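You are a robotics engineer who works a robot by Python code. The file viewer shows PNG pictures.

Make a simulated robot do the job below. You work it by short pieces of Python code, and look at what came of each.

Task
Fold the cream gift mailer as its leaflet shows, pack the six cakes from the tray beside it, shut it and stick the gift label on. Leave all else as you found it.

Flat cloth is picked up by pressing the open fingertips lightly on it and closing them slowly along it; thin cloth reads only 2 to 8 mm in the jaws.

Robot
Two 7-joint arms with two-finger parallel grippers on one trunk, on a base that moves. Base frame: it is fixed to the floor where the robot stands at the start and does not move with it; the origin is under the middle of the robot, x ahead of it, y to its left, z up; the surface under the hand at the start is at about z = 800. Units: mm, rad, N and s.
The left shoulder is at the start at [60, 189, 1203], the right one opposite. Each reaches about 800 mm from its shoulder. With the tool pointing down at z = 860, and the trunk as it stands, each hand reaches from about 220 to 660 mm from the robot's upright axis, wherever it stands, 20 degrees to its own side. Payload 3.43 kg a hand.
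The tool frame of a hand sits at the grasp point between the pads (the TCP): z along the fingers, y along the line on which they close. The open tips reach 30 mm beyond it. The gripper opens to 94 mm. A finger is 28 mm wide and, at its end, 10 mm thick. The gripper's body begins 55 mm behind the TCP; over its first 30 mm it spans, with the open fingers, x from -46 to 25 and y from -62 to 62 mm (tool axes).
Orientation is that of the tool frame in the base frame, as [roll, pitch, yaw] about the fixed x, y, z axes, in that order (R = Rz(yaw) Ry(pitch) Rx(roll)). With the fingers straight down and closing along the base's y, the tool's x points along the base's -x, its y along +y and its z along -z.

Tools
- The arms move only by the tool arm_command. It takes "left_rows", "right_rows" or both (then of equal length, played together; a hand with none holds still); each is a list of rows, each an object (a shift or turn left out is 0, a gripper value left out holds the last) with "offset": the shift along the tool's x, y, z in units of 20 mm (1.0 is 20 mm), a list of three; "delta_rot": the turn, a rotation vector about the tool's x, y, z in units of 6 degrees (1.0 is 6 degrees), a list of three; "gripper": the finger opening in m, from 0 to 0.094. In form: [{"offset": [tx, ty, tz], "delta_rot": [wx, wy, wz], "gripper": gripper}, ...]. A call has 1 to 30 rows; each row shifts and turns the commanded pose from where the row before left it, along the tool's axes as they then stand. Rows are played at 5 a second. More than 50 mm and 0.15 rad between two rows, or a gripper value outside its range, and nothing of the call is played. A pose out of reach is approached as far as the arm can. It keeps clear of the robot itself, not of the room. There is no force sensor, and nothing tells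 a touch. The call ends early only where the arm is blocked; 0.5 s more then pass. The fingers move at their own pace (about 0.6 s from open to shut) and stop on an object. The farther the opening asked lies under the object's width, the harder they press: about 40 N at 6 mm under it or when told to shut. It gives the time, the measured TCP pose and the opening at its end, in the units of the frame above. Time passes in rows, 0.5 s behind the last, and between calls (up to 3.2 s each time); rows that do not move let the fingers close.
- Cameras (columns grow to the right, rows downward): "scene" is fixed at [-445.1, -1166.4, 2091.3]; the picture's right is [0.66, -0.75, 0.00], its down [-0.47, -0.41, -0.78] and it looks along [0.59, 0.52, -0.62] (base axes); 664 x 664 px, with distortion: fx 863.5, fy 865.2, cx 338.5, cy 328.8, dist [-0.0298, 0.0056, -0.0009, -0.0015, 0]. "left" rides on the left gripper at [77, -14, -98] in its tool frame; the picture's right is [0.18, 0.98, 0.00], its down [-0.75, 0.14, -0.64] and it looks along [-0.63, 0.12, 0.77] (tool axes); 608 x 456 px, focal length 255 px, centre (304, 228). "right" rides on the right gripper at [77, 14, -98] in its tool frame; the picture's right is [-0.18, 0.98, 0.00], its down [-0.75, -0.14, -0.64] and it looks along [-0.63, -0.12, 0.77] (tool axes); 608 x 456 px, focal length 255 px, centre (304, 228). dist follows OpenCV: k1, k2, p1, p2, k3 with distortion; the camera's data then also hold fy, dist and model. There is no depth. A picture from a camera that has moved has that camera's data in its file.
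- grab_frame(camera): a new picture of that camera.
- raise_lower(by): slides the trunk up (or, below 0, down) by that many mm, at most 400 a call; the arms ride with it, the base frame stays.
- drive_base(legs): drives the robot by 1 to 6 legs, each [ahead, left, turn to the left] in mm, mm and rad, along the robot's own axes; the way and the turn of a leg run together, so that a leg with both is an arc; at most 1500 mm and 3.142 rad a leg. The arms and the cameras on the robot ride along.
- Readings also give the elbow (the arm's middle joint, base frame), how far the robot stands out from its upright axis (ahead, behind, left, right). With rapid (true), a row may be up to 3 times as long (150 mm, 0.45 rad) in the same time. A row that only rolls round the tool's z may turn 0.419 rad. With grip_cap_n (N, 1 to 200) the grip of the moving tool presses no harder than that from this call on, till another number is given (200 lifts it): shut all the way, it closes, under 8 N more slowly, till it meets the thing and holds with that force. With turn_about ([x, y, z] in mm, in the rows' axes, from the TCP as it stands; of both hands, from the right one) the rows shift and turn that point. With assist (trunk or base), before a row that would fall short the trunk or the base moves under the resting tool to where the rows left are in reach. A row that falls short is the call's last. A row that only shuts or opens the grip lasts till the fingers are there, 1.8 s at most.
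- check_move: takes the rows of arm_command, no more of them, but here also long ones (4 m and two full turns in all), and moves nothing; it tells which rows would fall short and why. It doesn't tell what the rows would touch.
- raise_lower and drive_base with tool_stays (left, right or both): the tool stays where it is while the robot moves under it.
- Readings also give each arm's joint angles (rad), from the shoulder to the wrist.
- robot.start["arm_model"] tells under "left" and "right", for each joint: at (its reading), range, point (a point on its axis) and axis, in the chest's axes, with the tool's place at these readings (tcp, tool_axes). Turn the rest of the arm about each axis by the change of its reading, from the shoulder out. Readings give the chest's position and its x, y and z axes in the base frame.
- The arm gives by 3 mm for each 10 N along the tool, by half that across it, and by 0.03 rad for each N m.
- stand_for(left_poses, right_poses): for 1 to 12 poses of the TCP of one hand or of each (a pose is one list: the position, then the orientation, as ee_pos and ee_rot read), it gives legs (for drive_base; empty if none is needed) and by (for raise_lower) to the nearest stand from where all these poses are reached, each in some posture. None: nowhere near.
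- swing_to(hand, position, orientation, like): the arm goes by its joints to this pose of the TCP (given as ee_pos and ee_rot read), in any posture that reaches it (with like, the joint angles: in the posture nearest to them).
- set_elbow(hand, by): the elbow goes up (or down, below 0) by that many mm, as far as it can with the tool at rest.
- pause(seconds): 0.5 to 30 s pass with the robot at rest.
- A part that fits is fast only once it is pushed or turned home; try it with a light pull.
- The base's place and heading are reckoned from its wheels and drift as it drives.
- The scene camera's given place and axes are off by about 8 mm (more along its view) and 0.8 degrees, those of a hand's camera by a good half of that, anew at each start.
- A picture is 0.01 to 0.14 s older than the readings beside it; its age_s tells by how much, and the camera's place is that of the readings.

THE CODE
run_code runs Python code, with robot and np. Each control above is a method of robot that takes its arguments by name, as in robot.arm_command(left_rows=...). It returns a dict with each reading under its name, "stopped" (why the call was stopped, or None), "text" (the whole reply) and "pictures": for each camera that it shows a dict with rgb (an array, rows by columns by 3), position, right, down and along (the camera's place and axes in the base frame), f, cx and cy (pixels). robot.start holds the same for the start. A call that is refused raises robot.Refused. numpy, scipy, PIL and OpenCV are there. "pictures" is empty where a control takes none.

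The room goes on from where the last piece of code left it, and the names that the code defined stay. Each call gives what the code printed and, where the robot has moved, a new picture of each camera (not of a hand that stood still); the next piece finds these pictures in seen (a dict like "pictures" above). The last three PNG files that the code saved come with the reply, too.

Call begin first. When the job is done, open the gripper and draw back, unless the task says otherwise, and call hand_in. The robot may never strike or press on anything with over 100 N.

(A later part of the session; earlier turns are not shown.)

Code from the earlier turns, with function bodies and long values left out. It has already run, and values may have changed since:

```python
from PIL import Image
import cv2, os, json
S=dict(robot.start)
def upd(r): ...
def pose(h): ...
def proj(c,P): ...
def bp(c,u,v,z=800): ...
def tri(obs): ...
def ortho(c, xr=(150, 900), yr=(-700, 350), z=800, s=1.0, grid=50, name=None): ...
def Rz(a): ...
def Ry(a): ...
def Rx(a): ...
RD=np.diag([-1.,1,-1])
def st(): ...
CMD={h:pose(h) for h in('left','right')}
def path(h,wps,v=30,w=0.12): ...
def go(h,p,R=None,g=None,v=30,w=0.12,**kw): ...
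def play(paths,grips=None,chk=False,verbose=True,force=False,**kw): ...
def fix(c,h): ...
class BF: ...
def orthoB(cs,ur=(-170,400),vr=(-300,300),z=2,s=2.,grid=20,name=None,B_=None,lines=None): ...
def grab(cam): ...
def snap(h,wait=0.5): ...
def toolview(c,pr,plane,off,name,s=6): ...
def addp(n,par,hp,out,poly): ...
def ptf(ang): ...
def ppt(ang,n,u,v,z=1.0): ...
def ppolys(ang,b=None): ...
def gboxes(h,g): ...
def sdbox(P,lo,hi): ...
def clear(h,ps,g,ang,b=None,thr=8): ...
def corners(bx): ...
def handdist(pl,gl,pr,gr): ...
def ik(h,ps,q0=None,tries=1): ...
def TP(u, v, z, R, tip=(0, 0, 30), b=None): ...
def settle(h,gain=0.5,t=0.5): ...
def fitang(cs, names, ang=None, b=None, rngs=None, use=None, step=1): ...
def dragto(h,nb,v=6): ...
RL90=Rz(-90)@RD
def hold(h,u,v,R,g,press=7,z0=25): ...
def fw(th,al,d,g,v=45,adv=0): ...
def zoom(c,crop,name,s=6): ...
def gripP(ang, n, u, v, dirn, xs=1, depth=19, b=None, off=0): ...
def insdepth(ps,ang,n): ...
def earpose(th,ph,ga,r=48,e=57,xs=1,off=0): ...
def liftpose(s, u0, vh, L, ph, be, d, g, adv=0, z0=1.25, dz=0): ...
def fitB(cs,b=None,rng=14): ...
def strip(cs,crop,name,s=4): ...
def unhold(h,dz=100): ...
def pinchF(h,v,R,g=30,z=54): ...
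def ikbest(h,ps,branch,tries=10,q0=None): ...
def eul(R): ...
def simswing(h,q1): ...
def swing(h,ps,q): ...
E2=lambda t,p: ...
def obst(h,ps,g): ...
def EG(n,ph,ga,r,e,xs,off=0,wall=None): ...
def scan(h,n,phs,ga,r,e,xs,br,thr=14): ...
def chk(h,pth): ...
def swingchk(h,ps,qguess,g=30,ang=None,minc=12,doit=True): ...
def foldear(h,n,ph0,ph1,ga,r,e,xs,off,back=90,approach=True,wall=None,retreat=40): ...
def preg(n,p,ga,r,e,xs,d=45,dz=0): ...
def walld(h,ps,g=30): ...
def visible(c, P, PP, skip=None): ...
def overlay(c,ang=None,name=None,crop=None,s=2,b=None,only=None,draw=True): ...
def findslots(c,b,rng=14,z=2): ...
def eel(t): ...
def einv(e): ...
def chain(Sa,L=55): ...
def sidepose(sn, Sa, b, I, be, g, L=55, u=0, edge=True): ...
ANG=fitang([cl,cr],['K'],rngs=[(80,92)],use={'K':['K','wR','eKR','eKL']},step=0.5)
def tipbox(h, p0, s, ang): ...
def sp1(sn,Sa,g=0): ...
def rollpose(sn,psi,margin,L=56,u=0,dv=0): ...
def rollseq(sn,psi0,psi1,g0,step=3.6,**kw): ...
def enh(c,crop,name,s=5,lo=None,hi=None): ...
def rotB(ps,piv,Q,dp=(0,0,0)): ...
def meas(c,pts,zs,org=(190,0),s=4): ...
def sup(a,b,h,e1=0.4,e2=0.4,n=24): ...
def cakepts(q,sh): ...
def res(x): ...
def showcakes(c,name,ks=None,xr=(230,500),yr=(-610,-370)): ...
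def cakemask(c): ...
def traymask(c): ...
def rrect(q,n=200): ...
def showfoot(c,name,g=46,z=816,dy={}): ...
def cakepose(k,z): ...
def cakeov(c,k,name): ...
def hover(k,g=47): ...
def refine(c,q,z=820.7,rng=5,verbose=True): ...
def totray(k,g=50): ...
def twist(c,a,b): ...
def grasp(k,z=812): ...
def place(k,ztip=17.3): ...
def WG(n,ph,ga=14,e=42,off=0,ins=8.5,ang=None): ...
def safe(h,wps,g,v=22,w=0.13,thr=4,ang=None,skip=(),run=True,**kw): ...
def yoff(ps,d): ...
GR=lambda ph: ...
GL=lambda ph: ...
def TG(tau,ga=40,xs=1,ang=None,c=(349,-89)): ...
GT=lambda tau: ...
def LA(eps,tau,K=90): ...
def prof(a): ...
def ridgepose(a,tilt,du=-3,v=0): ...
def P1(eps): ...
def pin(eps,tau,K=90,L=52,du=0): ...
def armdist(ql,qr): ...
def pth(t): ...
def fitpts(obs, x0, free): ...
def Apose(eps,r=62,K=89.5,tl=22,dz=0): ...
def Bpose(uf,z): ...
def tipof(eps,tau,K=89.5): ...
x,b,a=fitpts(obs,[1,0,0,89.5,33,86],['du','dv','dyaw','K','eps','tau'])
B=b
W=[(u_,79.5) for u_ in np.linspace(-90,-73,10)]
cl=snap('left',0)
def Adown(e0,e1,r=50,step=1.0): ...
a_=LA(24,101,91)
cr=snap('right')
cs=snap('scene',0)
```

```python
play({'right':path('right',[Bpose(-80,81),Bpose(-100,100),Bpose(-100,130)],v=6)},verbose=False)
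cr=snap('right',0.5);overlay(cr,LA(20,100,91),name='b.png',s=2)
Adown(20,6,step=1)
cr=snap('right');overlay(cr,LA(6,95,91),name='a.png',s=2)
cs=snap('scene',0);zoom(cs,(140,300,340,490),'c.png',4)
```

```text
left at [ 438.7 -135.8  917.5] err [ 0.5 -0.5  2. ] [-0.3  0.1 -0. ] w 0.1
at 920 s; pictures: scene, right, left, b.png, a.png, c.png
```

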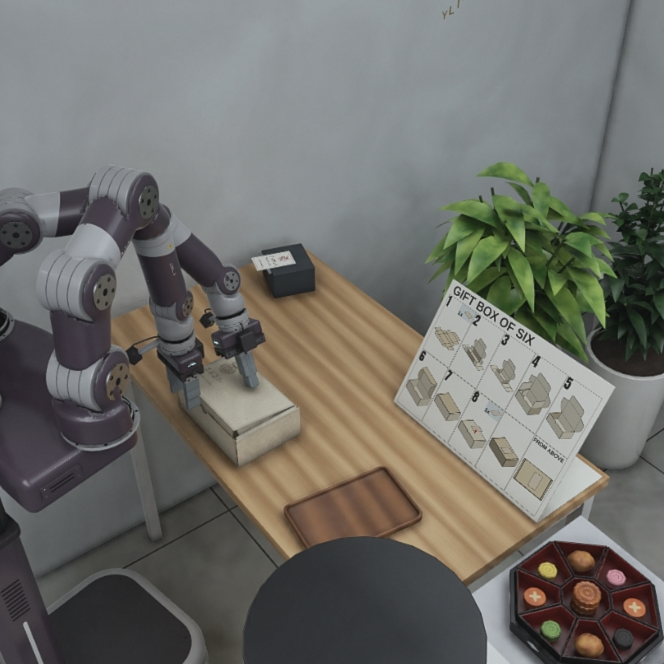

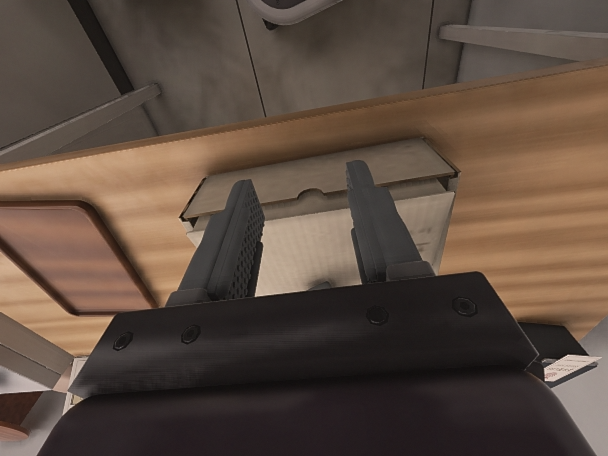

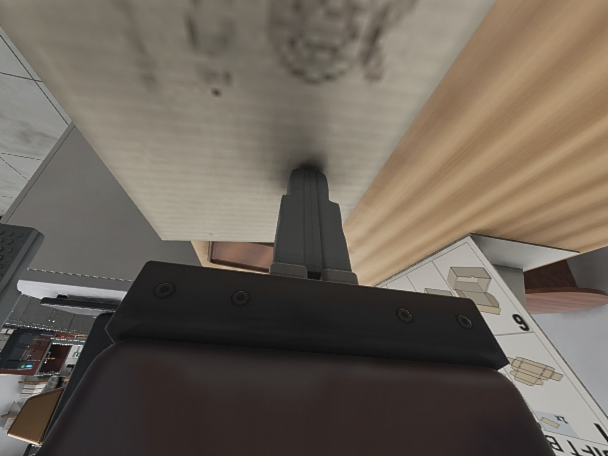

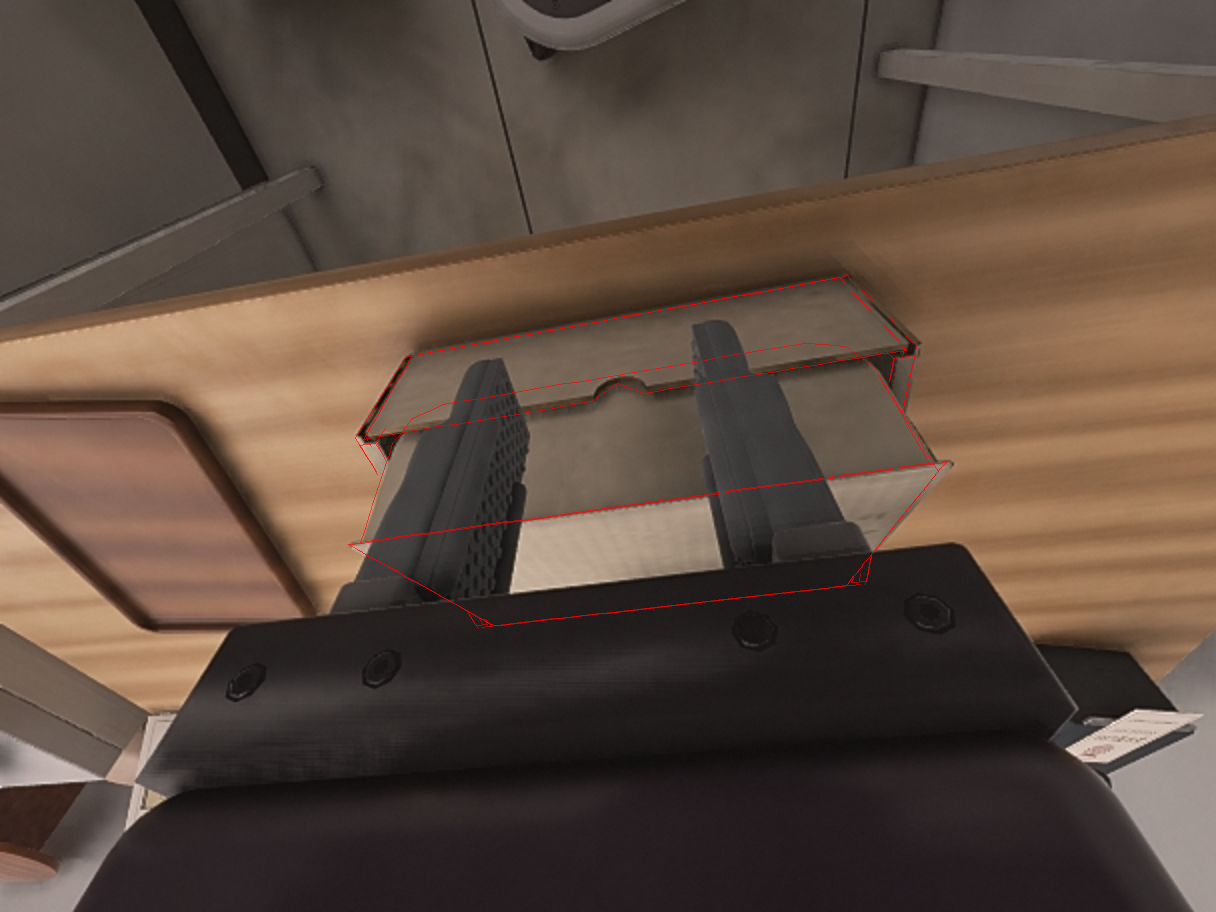

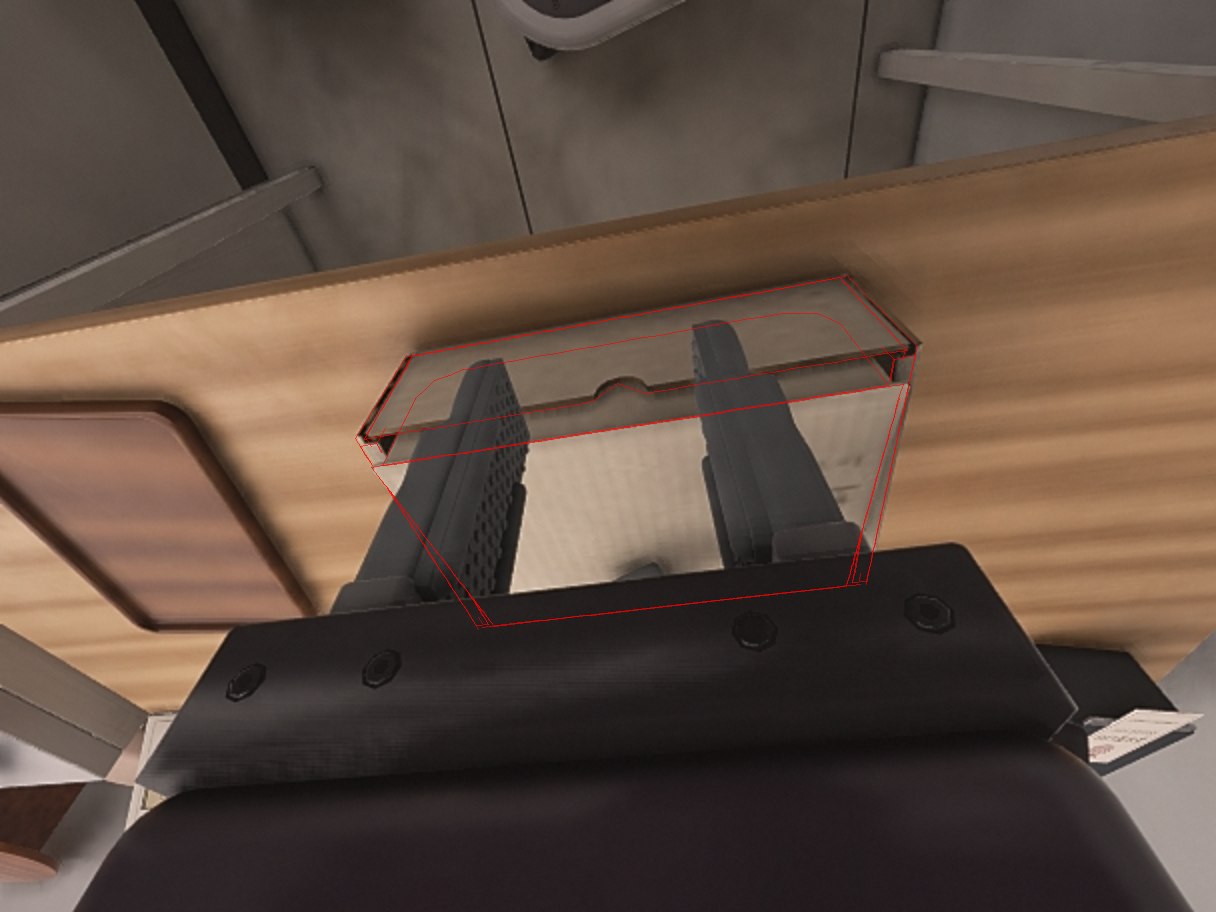

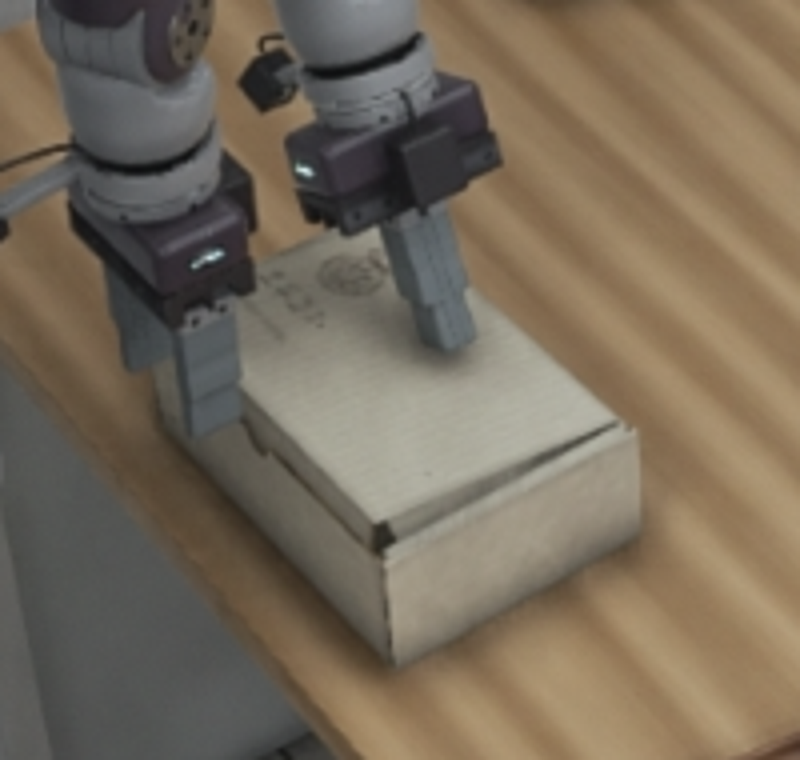

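```python
ANG.update(LA(6,95,91))
p,R=CMD['left'];go('left',p+[0,0,25],R,v=5,verbose=False)
obs2=TP(-45,175,110,Rx(-36)@RL90)
safe('left',[TP(20,120,130,Rx(-25)@RL90),obs2],90,v=15,w=0.1,ang=LA(12,95,91))
cl=snap('left',0.8);overlay(cl,name='a.png',s=4,crop=(200,40,500,270))
safe('right',[TP(-55,0,115,RD),TP(-55,0,100,RD)],70,v=12,ang=LA(7,95,91));settle('right',0.7,0.8)
go('right',*TP(-55,0,77.5,RD),v=2)
cl=snap('left',0.8);overlay(cl,LA(0,89,91),name='b.png',s=4,crop=(200,40,500,270))
```

```text
left at [396.1  67.7 933.5] err [ 0.4 -0.5 -0.8] [-0.   0.1  0.1] w 90.2
right at [ 353.2 -119.3  930.7] err [1.5 0.3 0.7] [ 0.2  0.4 -0.1] w 70.2
settle right [1.5 0.3 0.7] [ 0.14  0.27 -0.12]
right at [ 350.  -119.1  906.8] err [-1.7  0.5 -0.7] [-0.3 -0.1 -0.1] w 70.2
at 932 s; pictures: scene, right, left, a.png, b.png
```

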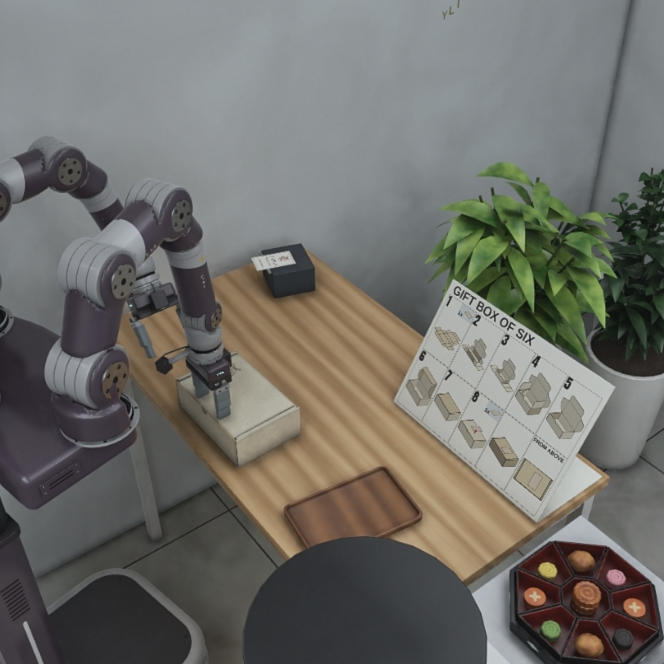

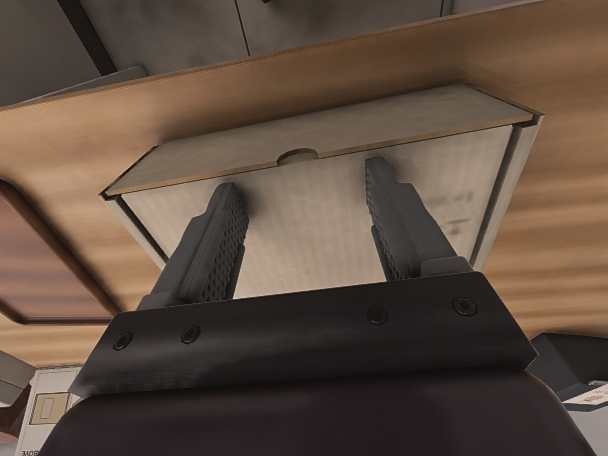

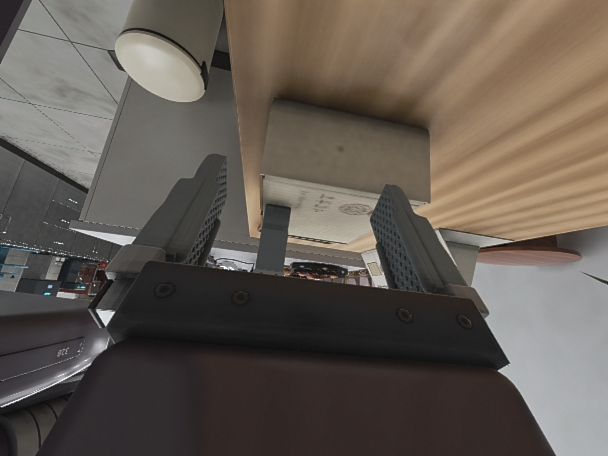

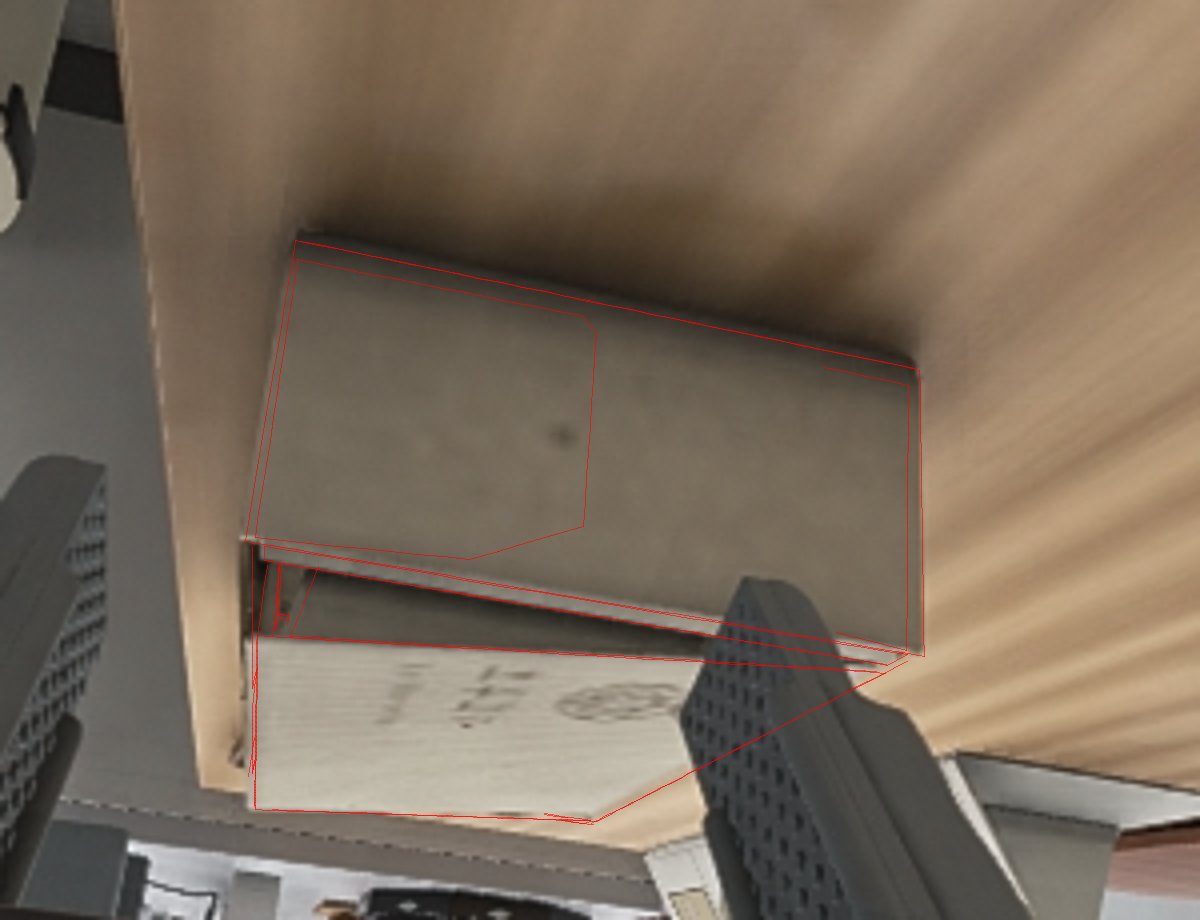

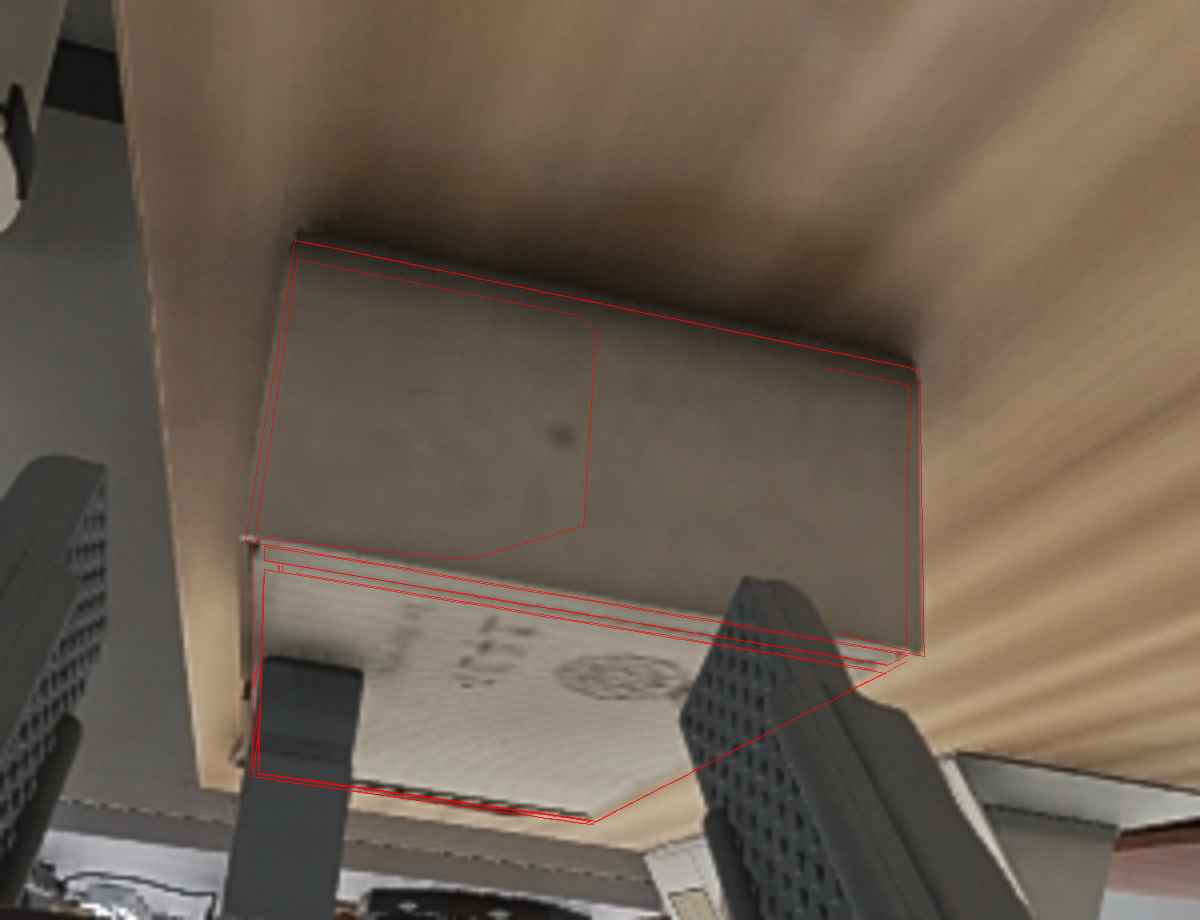

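```python
import inspect
ANG.update(LA(0,89,91))
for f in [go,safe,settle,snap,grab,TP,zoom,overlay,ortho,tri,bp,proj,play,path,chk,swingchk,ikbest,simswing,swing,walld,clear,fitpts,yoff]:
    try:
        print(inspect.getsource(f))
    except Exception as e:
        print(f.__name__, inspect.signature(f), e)
print(pose('left'),pose('right'))
print(S.keys())
```

```text
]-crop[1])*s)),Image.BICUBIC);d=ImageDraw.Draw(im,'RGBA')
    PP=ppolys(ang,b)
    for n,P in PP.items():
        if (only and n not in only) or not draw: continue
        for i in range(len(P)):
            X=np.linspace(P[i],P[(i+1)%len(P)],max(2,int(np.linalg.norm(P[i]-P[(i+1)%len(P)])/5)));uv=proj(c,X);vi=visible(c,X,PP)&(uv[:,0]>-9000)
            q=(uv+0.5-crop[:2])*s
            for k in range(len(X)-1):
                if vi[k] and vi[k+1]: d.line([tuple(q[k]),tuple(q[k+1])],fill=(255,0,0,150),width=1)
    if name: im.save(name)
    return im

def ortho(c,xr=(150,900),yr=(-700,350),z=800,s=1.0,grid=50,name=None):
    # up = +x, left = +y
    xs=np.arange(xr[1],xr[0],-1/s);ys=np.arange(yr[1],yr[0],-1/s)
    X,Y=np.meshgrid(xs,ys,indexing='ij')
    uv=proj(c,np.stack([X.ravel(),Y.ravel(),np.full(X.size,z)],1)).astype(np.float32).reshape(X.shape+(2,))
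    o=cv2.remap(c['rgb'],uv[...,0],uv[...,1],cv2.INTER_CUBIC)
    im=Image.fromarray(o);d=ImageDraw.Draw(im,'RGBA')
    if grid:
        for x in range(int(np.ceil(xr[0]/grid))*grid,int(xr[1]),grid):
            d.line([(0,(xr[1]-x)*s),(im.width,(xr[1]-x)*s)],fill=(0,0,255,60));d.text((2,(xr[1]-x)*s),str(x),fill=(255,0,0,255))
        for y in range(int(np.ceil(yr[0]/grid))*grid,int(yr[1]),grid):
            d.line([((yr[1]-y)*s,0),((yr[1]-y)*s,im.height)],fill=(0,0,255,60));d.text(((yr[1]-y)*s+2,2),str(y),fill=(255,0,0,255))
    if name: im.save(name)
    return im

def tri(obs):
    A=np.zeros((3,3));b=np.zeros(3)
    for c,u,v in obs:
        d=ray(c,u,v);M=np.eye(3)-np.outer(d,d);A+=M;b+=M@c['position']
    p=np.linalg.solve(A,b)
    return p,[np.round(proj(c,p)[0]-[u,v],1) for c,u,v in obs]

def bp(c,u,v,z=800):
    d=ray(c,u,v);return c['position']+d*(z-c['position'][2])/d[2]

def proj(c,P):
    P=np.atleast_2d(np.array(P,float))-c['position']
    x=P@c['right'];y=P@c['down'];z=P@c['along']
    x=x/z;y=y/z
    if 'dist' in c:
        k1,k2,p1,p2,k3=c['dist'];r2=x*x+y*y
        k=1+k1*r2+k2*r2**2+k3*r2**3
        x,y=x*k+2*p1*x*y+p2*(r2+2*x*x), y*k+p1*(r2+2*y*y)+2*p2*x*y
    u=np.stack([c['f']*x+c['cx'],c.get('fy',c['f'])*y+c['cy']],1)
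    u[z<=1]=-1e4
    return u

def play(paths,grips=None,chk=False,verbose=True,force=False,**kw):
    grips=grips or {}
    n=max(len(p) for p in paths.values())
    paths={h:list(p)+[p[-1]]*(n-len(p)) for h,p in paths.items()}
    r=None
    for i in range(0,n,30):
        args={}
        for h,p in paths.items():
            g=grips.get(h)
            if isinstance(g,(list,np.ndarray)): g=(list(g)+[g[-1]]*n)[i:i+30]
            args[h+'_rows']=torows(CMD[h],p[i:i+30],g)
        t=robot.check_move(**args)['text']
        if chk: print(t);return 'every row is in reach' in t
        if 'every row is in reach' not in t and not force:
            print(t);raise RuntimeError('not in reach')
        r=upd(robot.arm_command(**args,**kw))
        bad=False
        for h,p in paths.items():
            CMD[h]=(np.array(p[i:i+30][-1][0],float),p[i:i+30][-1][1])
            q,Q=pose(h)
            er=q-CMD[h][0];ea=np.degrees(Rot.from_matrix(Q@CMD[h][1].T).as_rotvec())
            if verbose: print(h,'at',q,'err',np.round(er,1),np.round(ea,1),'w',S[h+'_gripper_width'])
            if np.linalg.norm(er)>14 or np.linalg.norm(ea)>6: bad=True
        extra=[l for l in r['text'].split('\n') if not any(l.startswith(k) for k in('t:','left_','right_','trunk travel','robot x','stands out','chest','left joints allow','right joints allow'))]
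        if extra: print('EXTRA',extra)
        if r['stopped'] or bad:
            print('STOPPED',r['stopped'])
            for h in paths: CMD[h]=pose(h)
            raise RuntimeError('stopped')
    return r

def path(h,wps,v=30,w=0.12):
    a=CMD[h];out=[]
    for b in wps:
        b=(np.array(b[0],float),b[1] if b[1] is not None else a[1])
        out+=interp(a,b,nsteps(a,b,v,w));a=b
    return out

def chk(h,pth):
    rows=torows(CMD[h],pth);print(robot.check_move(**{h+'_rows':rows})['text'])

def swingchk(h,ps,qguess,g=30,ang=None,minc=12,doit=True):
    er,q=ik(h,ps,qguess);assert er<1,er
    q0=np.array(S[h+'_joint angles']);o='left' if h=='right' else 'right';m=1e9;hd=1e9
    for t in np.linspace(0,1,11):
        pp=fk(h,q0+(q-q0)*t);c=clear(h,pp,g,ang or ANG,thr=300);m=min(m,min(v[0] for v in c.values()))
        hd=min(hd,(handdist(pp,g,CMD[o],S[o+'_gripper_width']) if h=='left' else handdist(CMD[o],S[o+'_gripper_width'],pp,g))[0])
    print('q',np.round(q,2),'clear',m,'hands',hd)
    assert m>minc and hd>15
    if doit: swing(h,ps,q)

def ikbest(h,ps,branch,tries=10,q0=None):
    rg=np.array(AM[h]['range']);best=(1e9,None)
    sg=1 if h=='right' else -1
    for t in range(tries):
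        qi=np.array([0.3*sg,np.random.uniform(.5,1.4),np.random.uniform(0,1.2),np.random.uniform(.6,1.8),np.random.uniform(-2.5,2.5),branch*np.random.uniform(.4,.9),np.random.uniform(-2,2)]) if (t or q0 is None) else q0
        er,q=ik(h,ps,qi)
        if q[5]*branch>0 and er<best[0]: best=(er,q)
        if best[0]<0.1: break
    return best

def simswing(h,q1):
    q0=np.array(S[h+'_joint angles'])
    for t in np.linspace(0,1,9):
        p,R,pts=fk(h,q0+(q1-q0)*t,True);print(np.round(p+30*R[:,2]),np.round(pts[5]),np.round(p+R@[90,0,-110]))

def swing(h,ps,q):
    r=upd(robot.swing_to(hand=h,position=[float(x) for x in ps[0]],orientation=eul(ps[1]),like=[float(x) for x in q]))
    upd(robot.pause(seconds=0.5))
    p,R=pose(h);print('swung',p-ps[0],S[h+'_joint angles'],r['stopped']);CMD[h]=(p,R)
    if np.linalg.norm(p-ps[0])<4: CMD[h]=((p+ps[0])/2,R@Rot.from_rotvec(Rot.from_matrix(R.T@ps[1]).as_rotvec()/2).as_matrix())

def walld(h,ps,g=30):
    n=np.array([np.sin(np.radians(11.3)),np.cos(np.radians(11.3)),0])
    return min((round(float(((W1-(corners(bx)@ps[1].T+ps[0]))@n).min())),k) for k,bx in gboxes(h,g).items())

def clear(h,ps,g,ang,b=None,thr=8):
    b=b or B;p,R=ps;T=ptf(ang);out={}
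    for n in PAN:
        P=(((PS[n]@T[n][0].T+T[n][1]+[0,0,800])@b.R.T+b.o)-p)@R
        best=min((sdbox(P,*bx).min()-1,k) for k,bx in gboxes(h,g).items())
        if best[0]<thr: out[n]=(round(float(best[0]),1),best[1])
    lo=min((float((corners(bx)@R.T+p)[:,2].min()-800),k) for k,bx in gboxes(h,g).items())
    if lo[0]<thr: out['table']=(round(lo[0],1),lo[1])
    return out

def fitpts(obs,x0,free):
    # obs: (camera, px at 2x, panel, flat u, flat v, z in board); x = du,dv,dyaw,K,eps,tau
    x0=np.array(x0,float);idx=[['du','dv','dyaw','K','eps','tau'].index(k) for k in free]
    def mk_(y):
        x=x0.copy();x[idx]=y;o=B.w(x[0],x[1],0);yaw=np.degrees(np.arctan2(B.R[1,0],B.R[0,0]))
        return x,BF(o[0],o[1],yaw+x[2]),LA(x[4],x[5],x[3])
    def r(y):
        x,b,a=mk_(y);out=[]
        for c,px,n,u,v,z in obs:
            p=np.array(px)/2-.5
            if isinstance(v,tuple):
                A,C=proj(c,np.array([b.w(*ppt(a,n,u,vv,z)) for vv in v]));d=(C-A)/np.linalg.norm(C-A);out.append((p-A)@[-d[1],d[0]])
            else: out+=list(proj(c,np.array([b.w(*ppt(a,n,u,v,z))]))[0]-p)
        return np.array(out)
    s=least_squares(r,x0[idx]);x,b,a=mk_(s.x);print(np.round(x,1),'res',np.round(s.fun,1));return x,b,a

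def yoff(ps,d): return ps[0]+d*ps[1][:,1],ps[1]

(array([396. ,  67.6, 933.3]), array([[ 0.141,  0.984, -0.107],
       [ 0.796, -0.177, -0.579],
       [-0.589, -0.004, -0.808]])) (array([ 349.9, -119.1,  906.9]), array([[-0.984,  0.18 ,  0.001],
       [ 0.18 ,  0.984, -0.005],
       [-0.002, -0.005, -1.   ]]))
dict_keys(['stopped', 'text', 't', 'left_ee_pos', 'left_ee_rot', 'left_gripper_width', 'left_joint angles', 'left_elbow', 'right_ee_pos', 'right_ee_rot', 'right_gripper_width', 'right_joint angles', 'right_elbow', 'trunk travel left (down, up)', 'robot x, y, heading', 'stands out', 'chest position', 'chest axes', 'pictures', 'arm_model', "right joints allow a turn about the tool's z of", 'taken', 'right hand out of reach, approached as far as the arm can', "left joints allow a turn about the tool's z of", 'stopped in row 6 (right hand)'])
at 932 s; pictures: none, as the robot has not moved
```

```python
c0=snap('left',0)
p,R=CMD['right']
go('right',p+[0,0,-1.5],R,v=1.5)
upd(robot.pause(seconds=4))
print(pose('right')[0],CMD['right'][0])
c1=snap('left',0)
p,R=CMD['right']
go('right',p+[0,0,12],R,v=4)
go('right',p+[0,0,70],R,v=20)
c2=snap('left',2)
ims=[Image.fromarray(c['rgb']).resize((912,684),Image.BICUBIC) for c in (c1,c2)]
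W=Image.new('RGB',(912,1368));W.paste(ims[0],(0,0));W.paste(ims[1],(0,684));W.save('a.png')
overlay(c2,ANG,'b.png',(0,0,608,456),2)
```

```text
right at [ 351.5 -119.   906.1] err [-0.2  0.6  0.1] [-0.3 -0.1 -0.1] w 70.1
[ 349.9 -119.1  907.1] [ 351.666 -119.59   906.   ]
right at [ 350.6 -119.1  917.5] err [-1.1  0.5 -0.5] [-0.3 -0.1 -0.1] w 70.2
right at [ 351.3 -119.6  976.1] err [-0.4 -0.   0.1] [-0.3 -0.2 -0.1] w 70.2
at 941 s; pictures: scene, right, a.png, b.png
```

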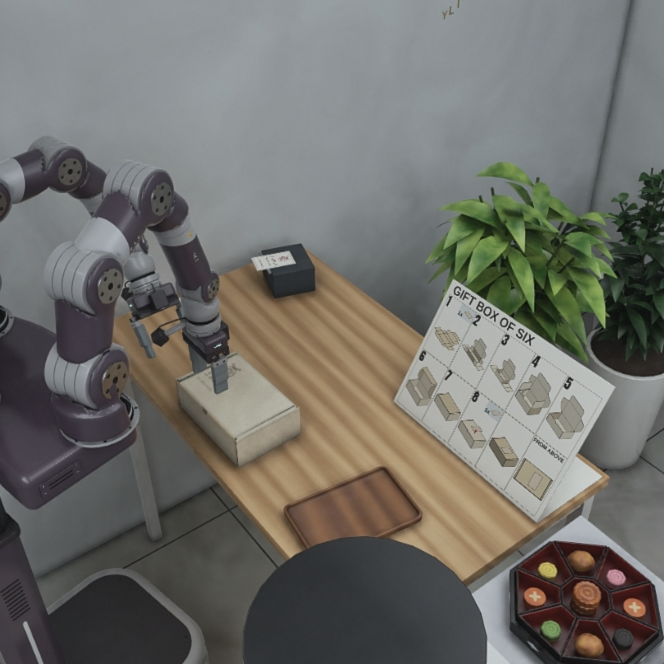

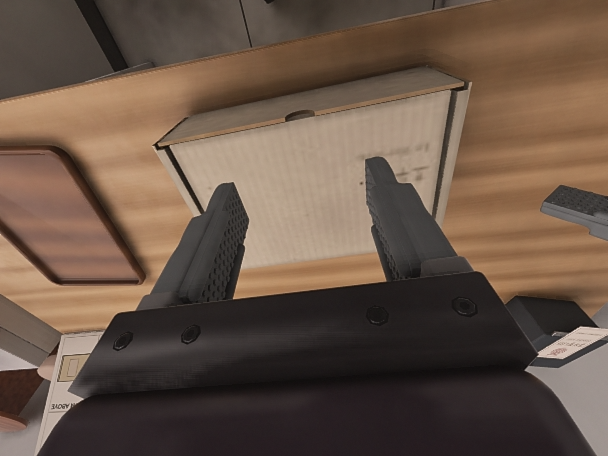

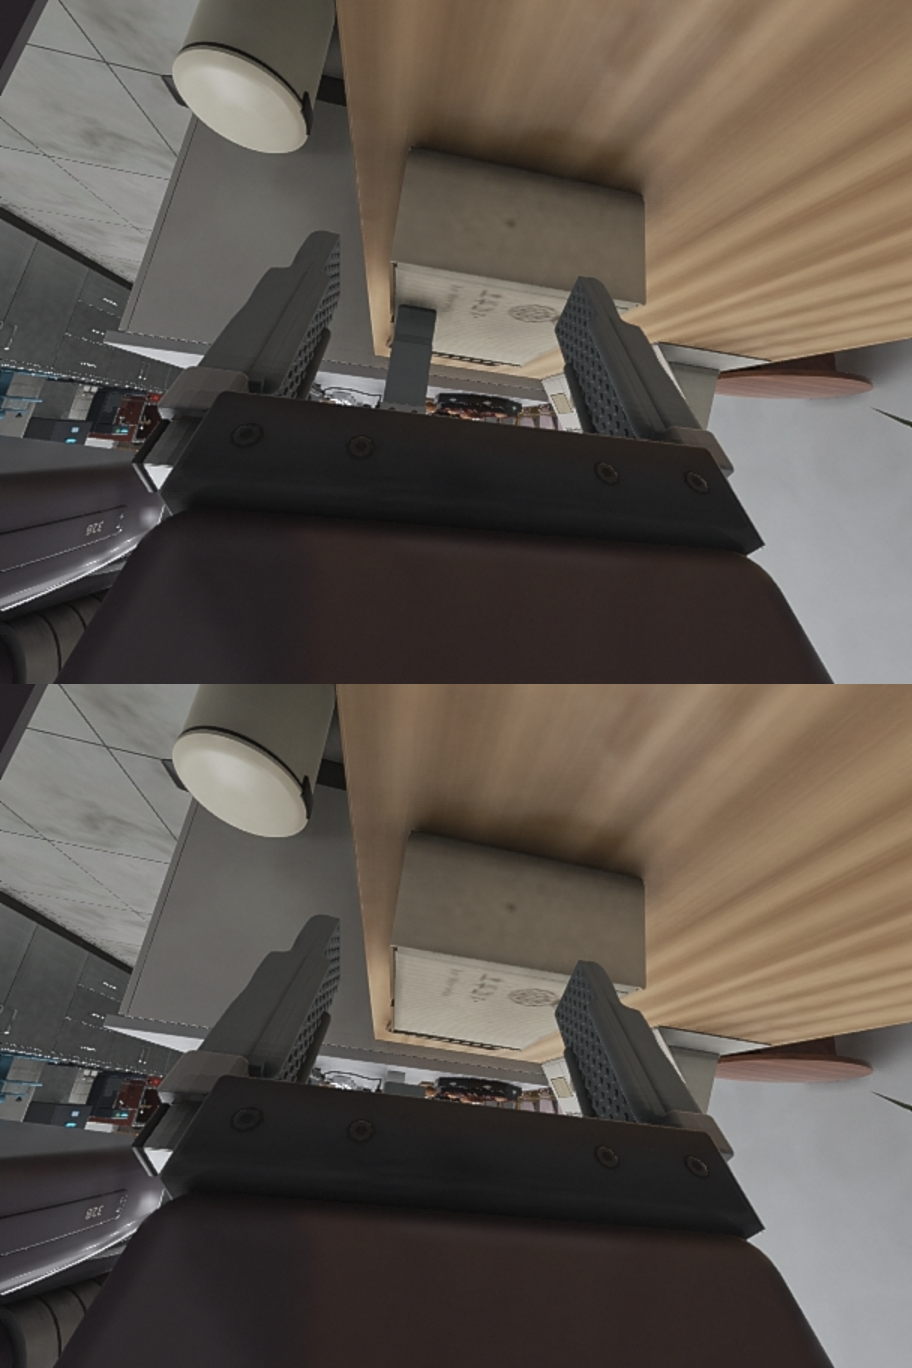

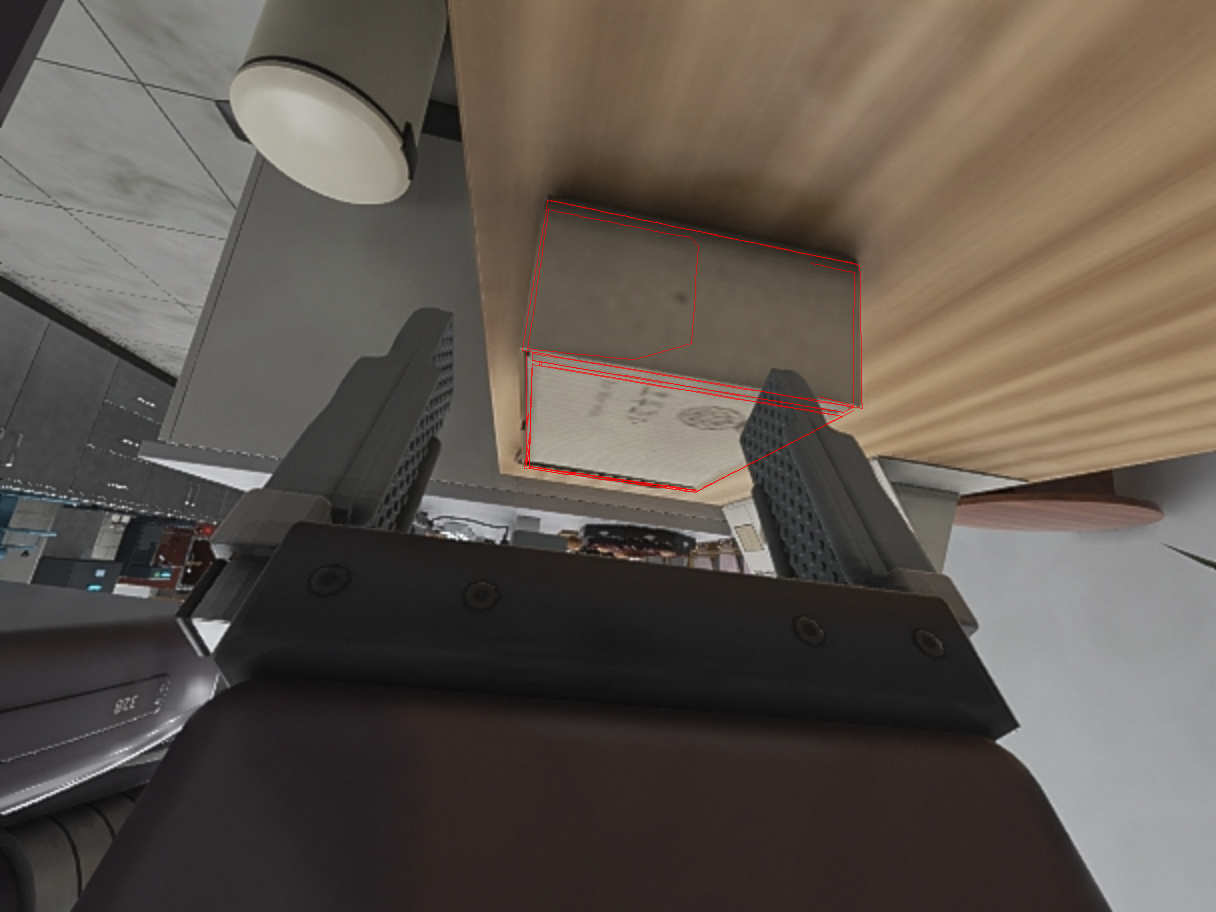

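```python
Rv=Rz(-20)@Ry(-45)@RD
print(Rv[:,2])
wps=[((380,-350,990),RD),((470,-590,900),Rv)]
pth=path('right',wps,35,0.13);chk('right',pth)
print([round(armdist_,0) for armdist_ in []])
safe('right',wps,90,v=35)
c=snap('right',0.7)
Image.fromarray(c['rgb']).rotate(180).resize((1216,912),Image.BICUBIC).save('a.png')
```

```text
[ 0.664 -0.242 -0.707]
every row is in reach
[]
right at [ 468.2 -590.5  903.3] err [-1.8 -0.5  3.3] [0.  0.  0.1] w 90.2
at 945 s; pictures: scene, right, a.png
```

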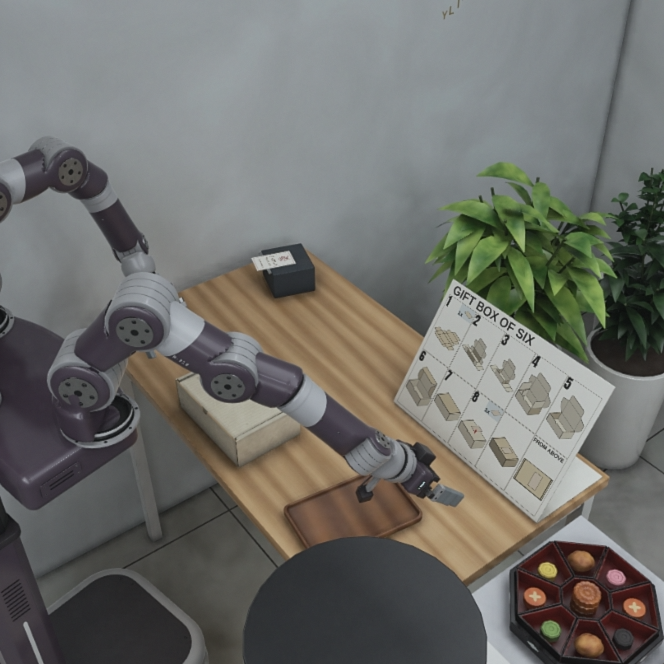

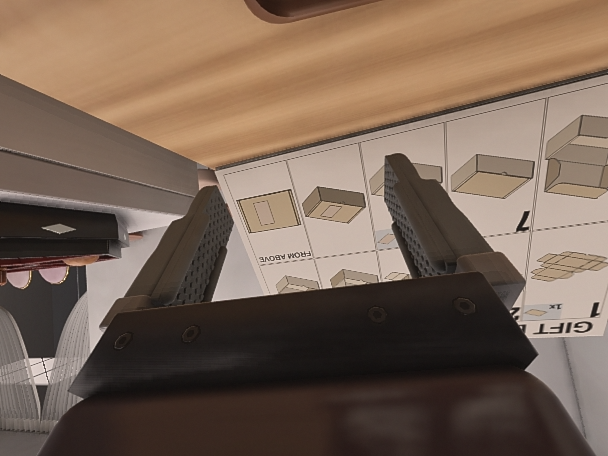

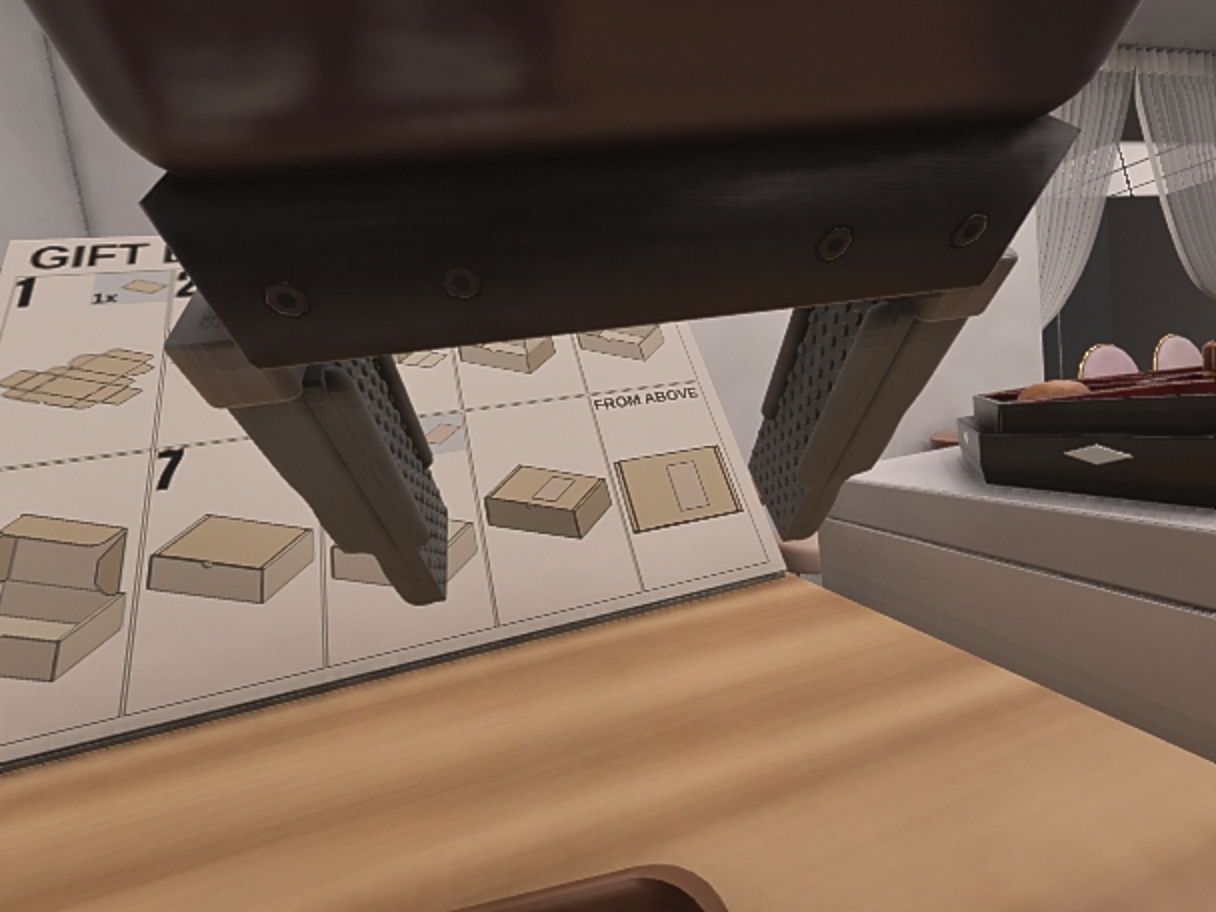

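```python
Rv=Rz(-12)@Ry(-50)@RD
wps=[((535,-655,935),Rv)]
chk('right',path('right',wps,25,0.13))
safe('right',wps,94,v=25)
c=snap('right',0.7)
Image.fromarray(c['rgb']).rotate(180).resize((1216,912),Image.BICUBIC).save('a.png')
cl1=c
```

```text
every row is in reach
right at [ 533.7 -654.9  936.6] err [-1.3  0.1  1.6] [ 0.  -0.3 -0.2] w 94.1
at 948 s; pictures: scene, right, a.png
```

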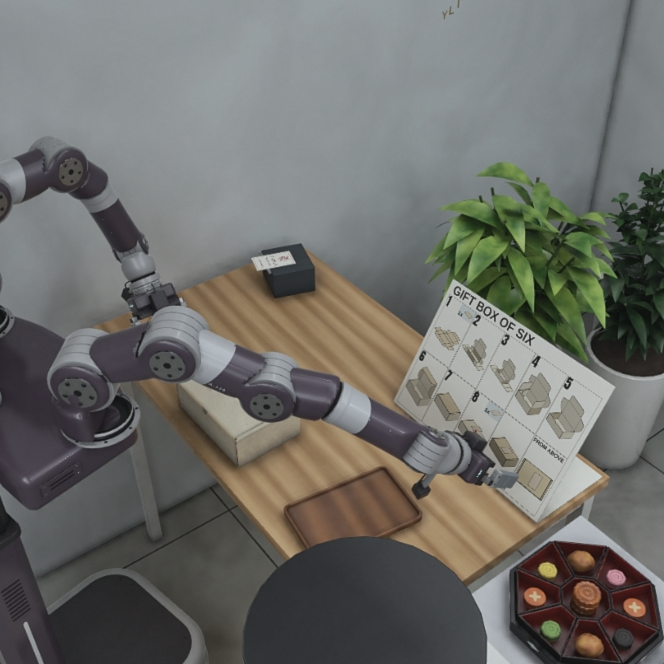

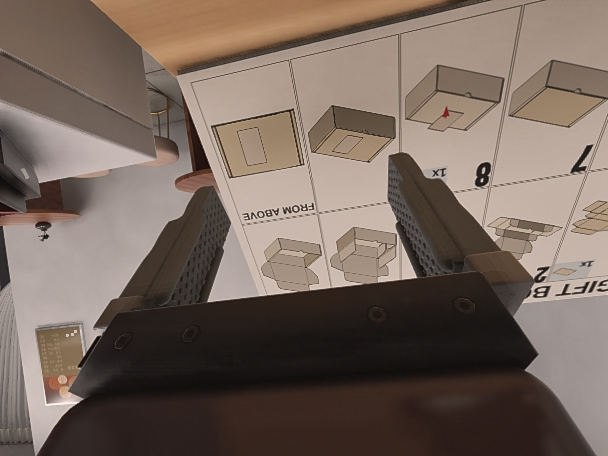

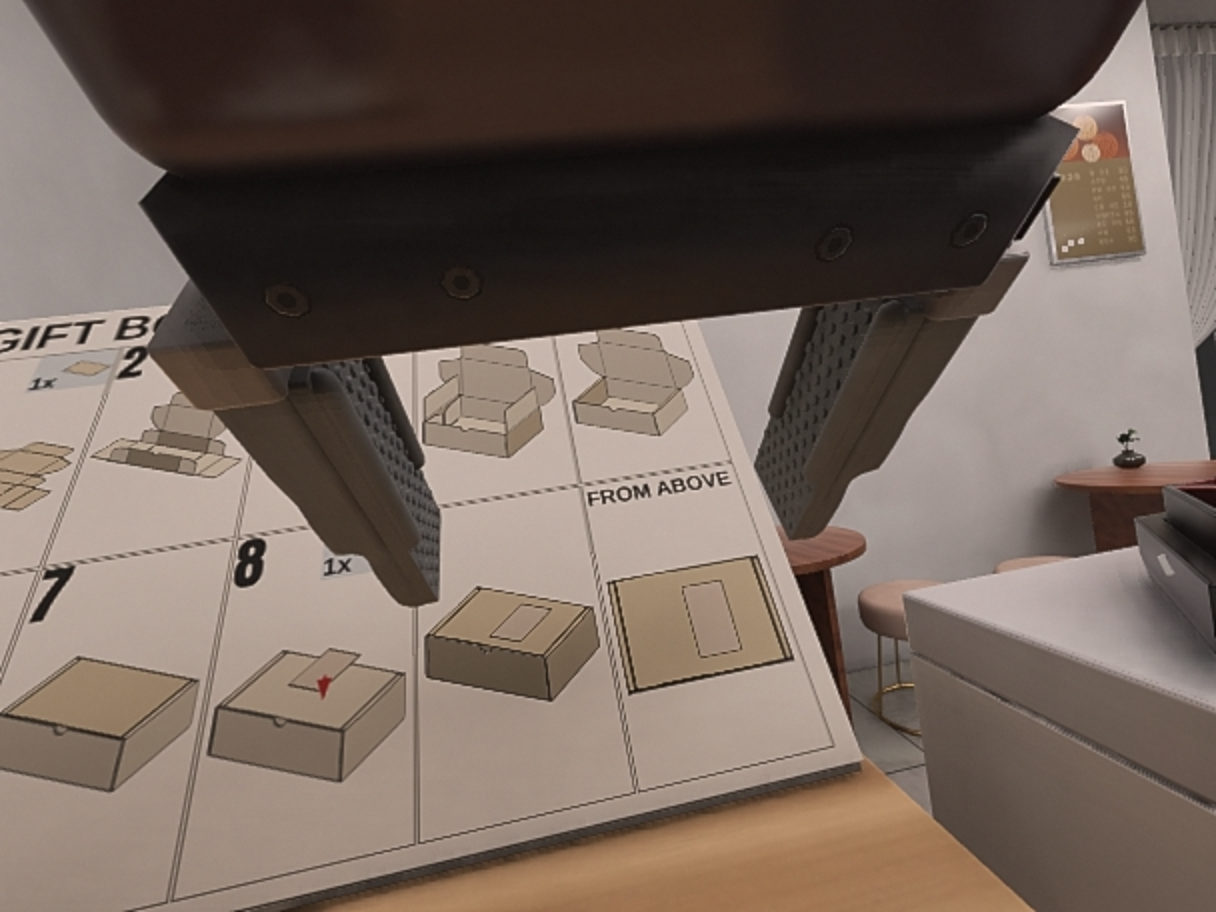

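```python
im=Image.fromarray(cl1['rgb']).rotate(180)
crop=(295,268,405,356);s=10
im.crop(crop).resize((1100,880),Image.BICUBIC).save('a.png')
src=np.float32([[608,581],[757,556],[792,660],[629,693]])/2-0.5
dst=np.float32([[20,20],[252,20],[252,171],[20,171]])*4
H=cv2.getPerspectiveTransform(src,dst)
o=cv2.warpPerspective(np.array(im),H,(272*4,191*4),flags=cv2.INTER_CUBIC)
Image.fromarray(o).save('b.png')
im.crop((90,280,310,400)).resize((1320,720),Image.BICUBIC).save('c.png')
```

```text
at 948 s; pictures: a.png, b.png, c.png
```

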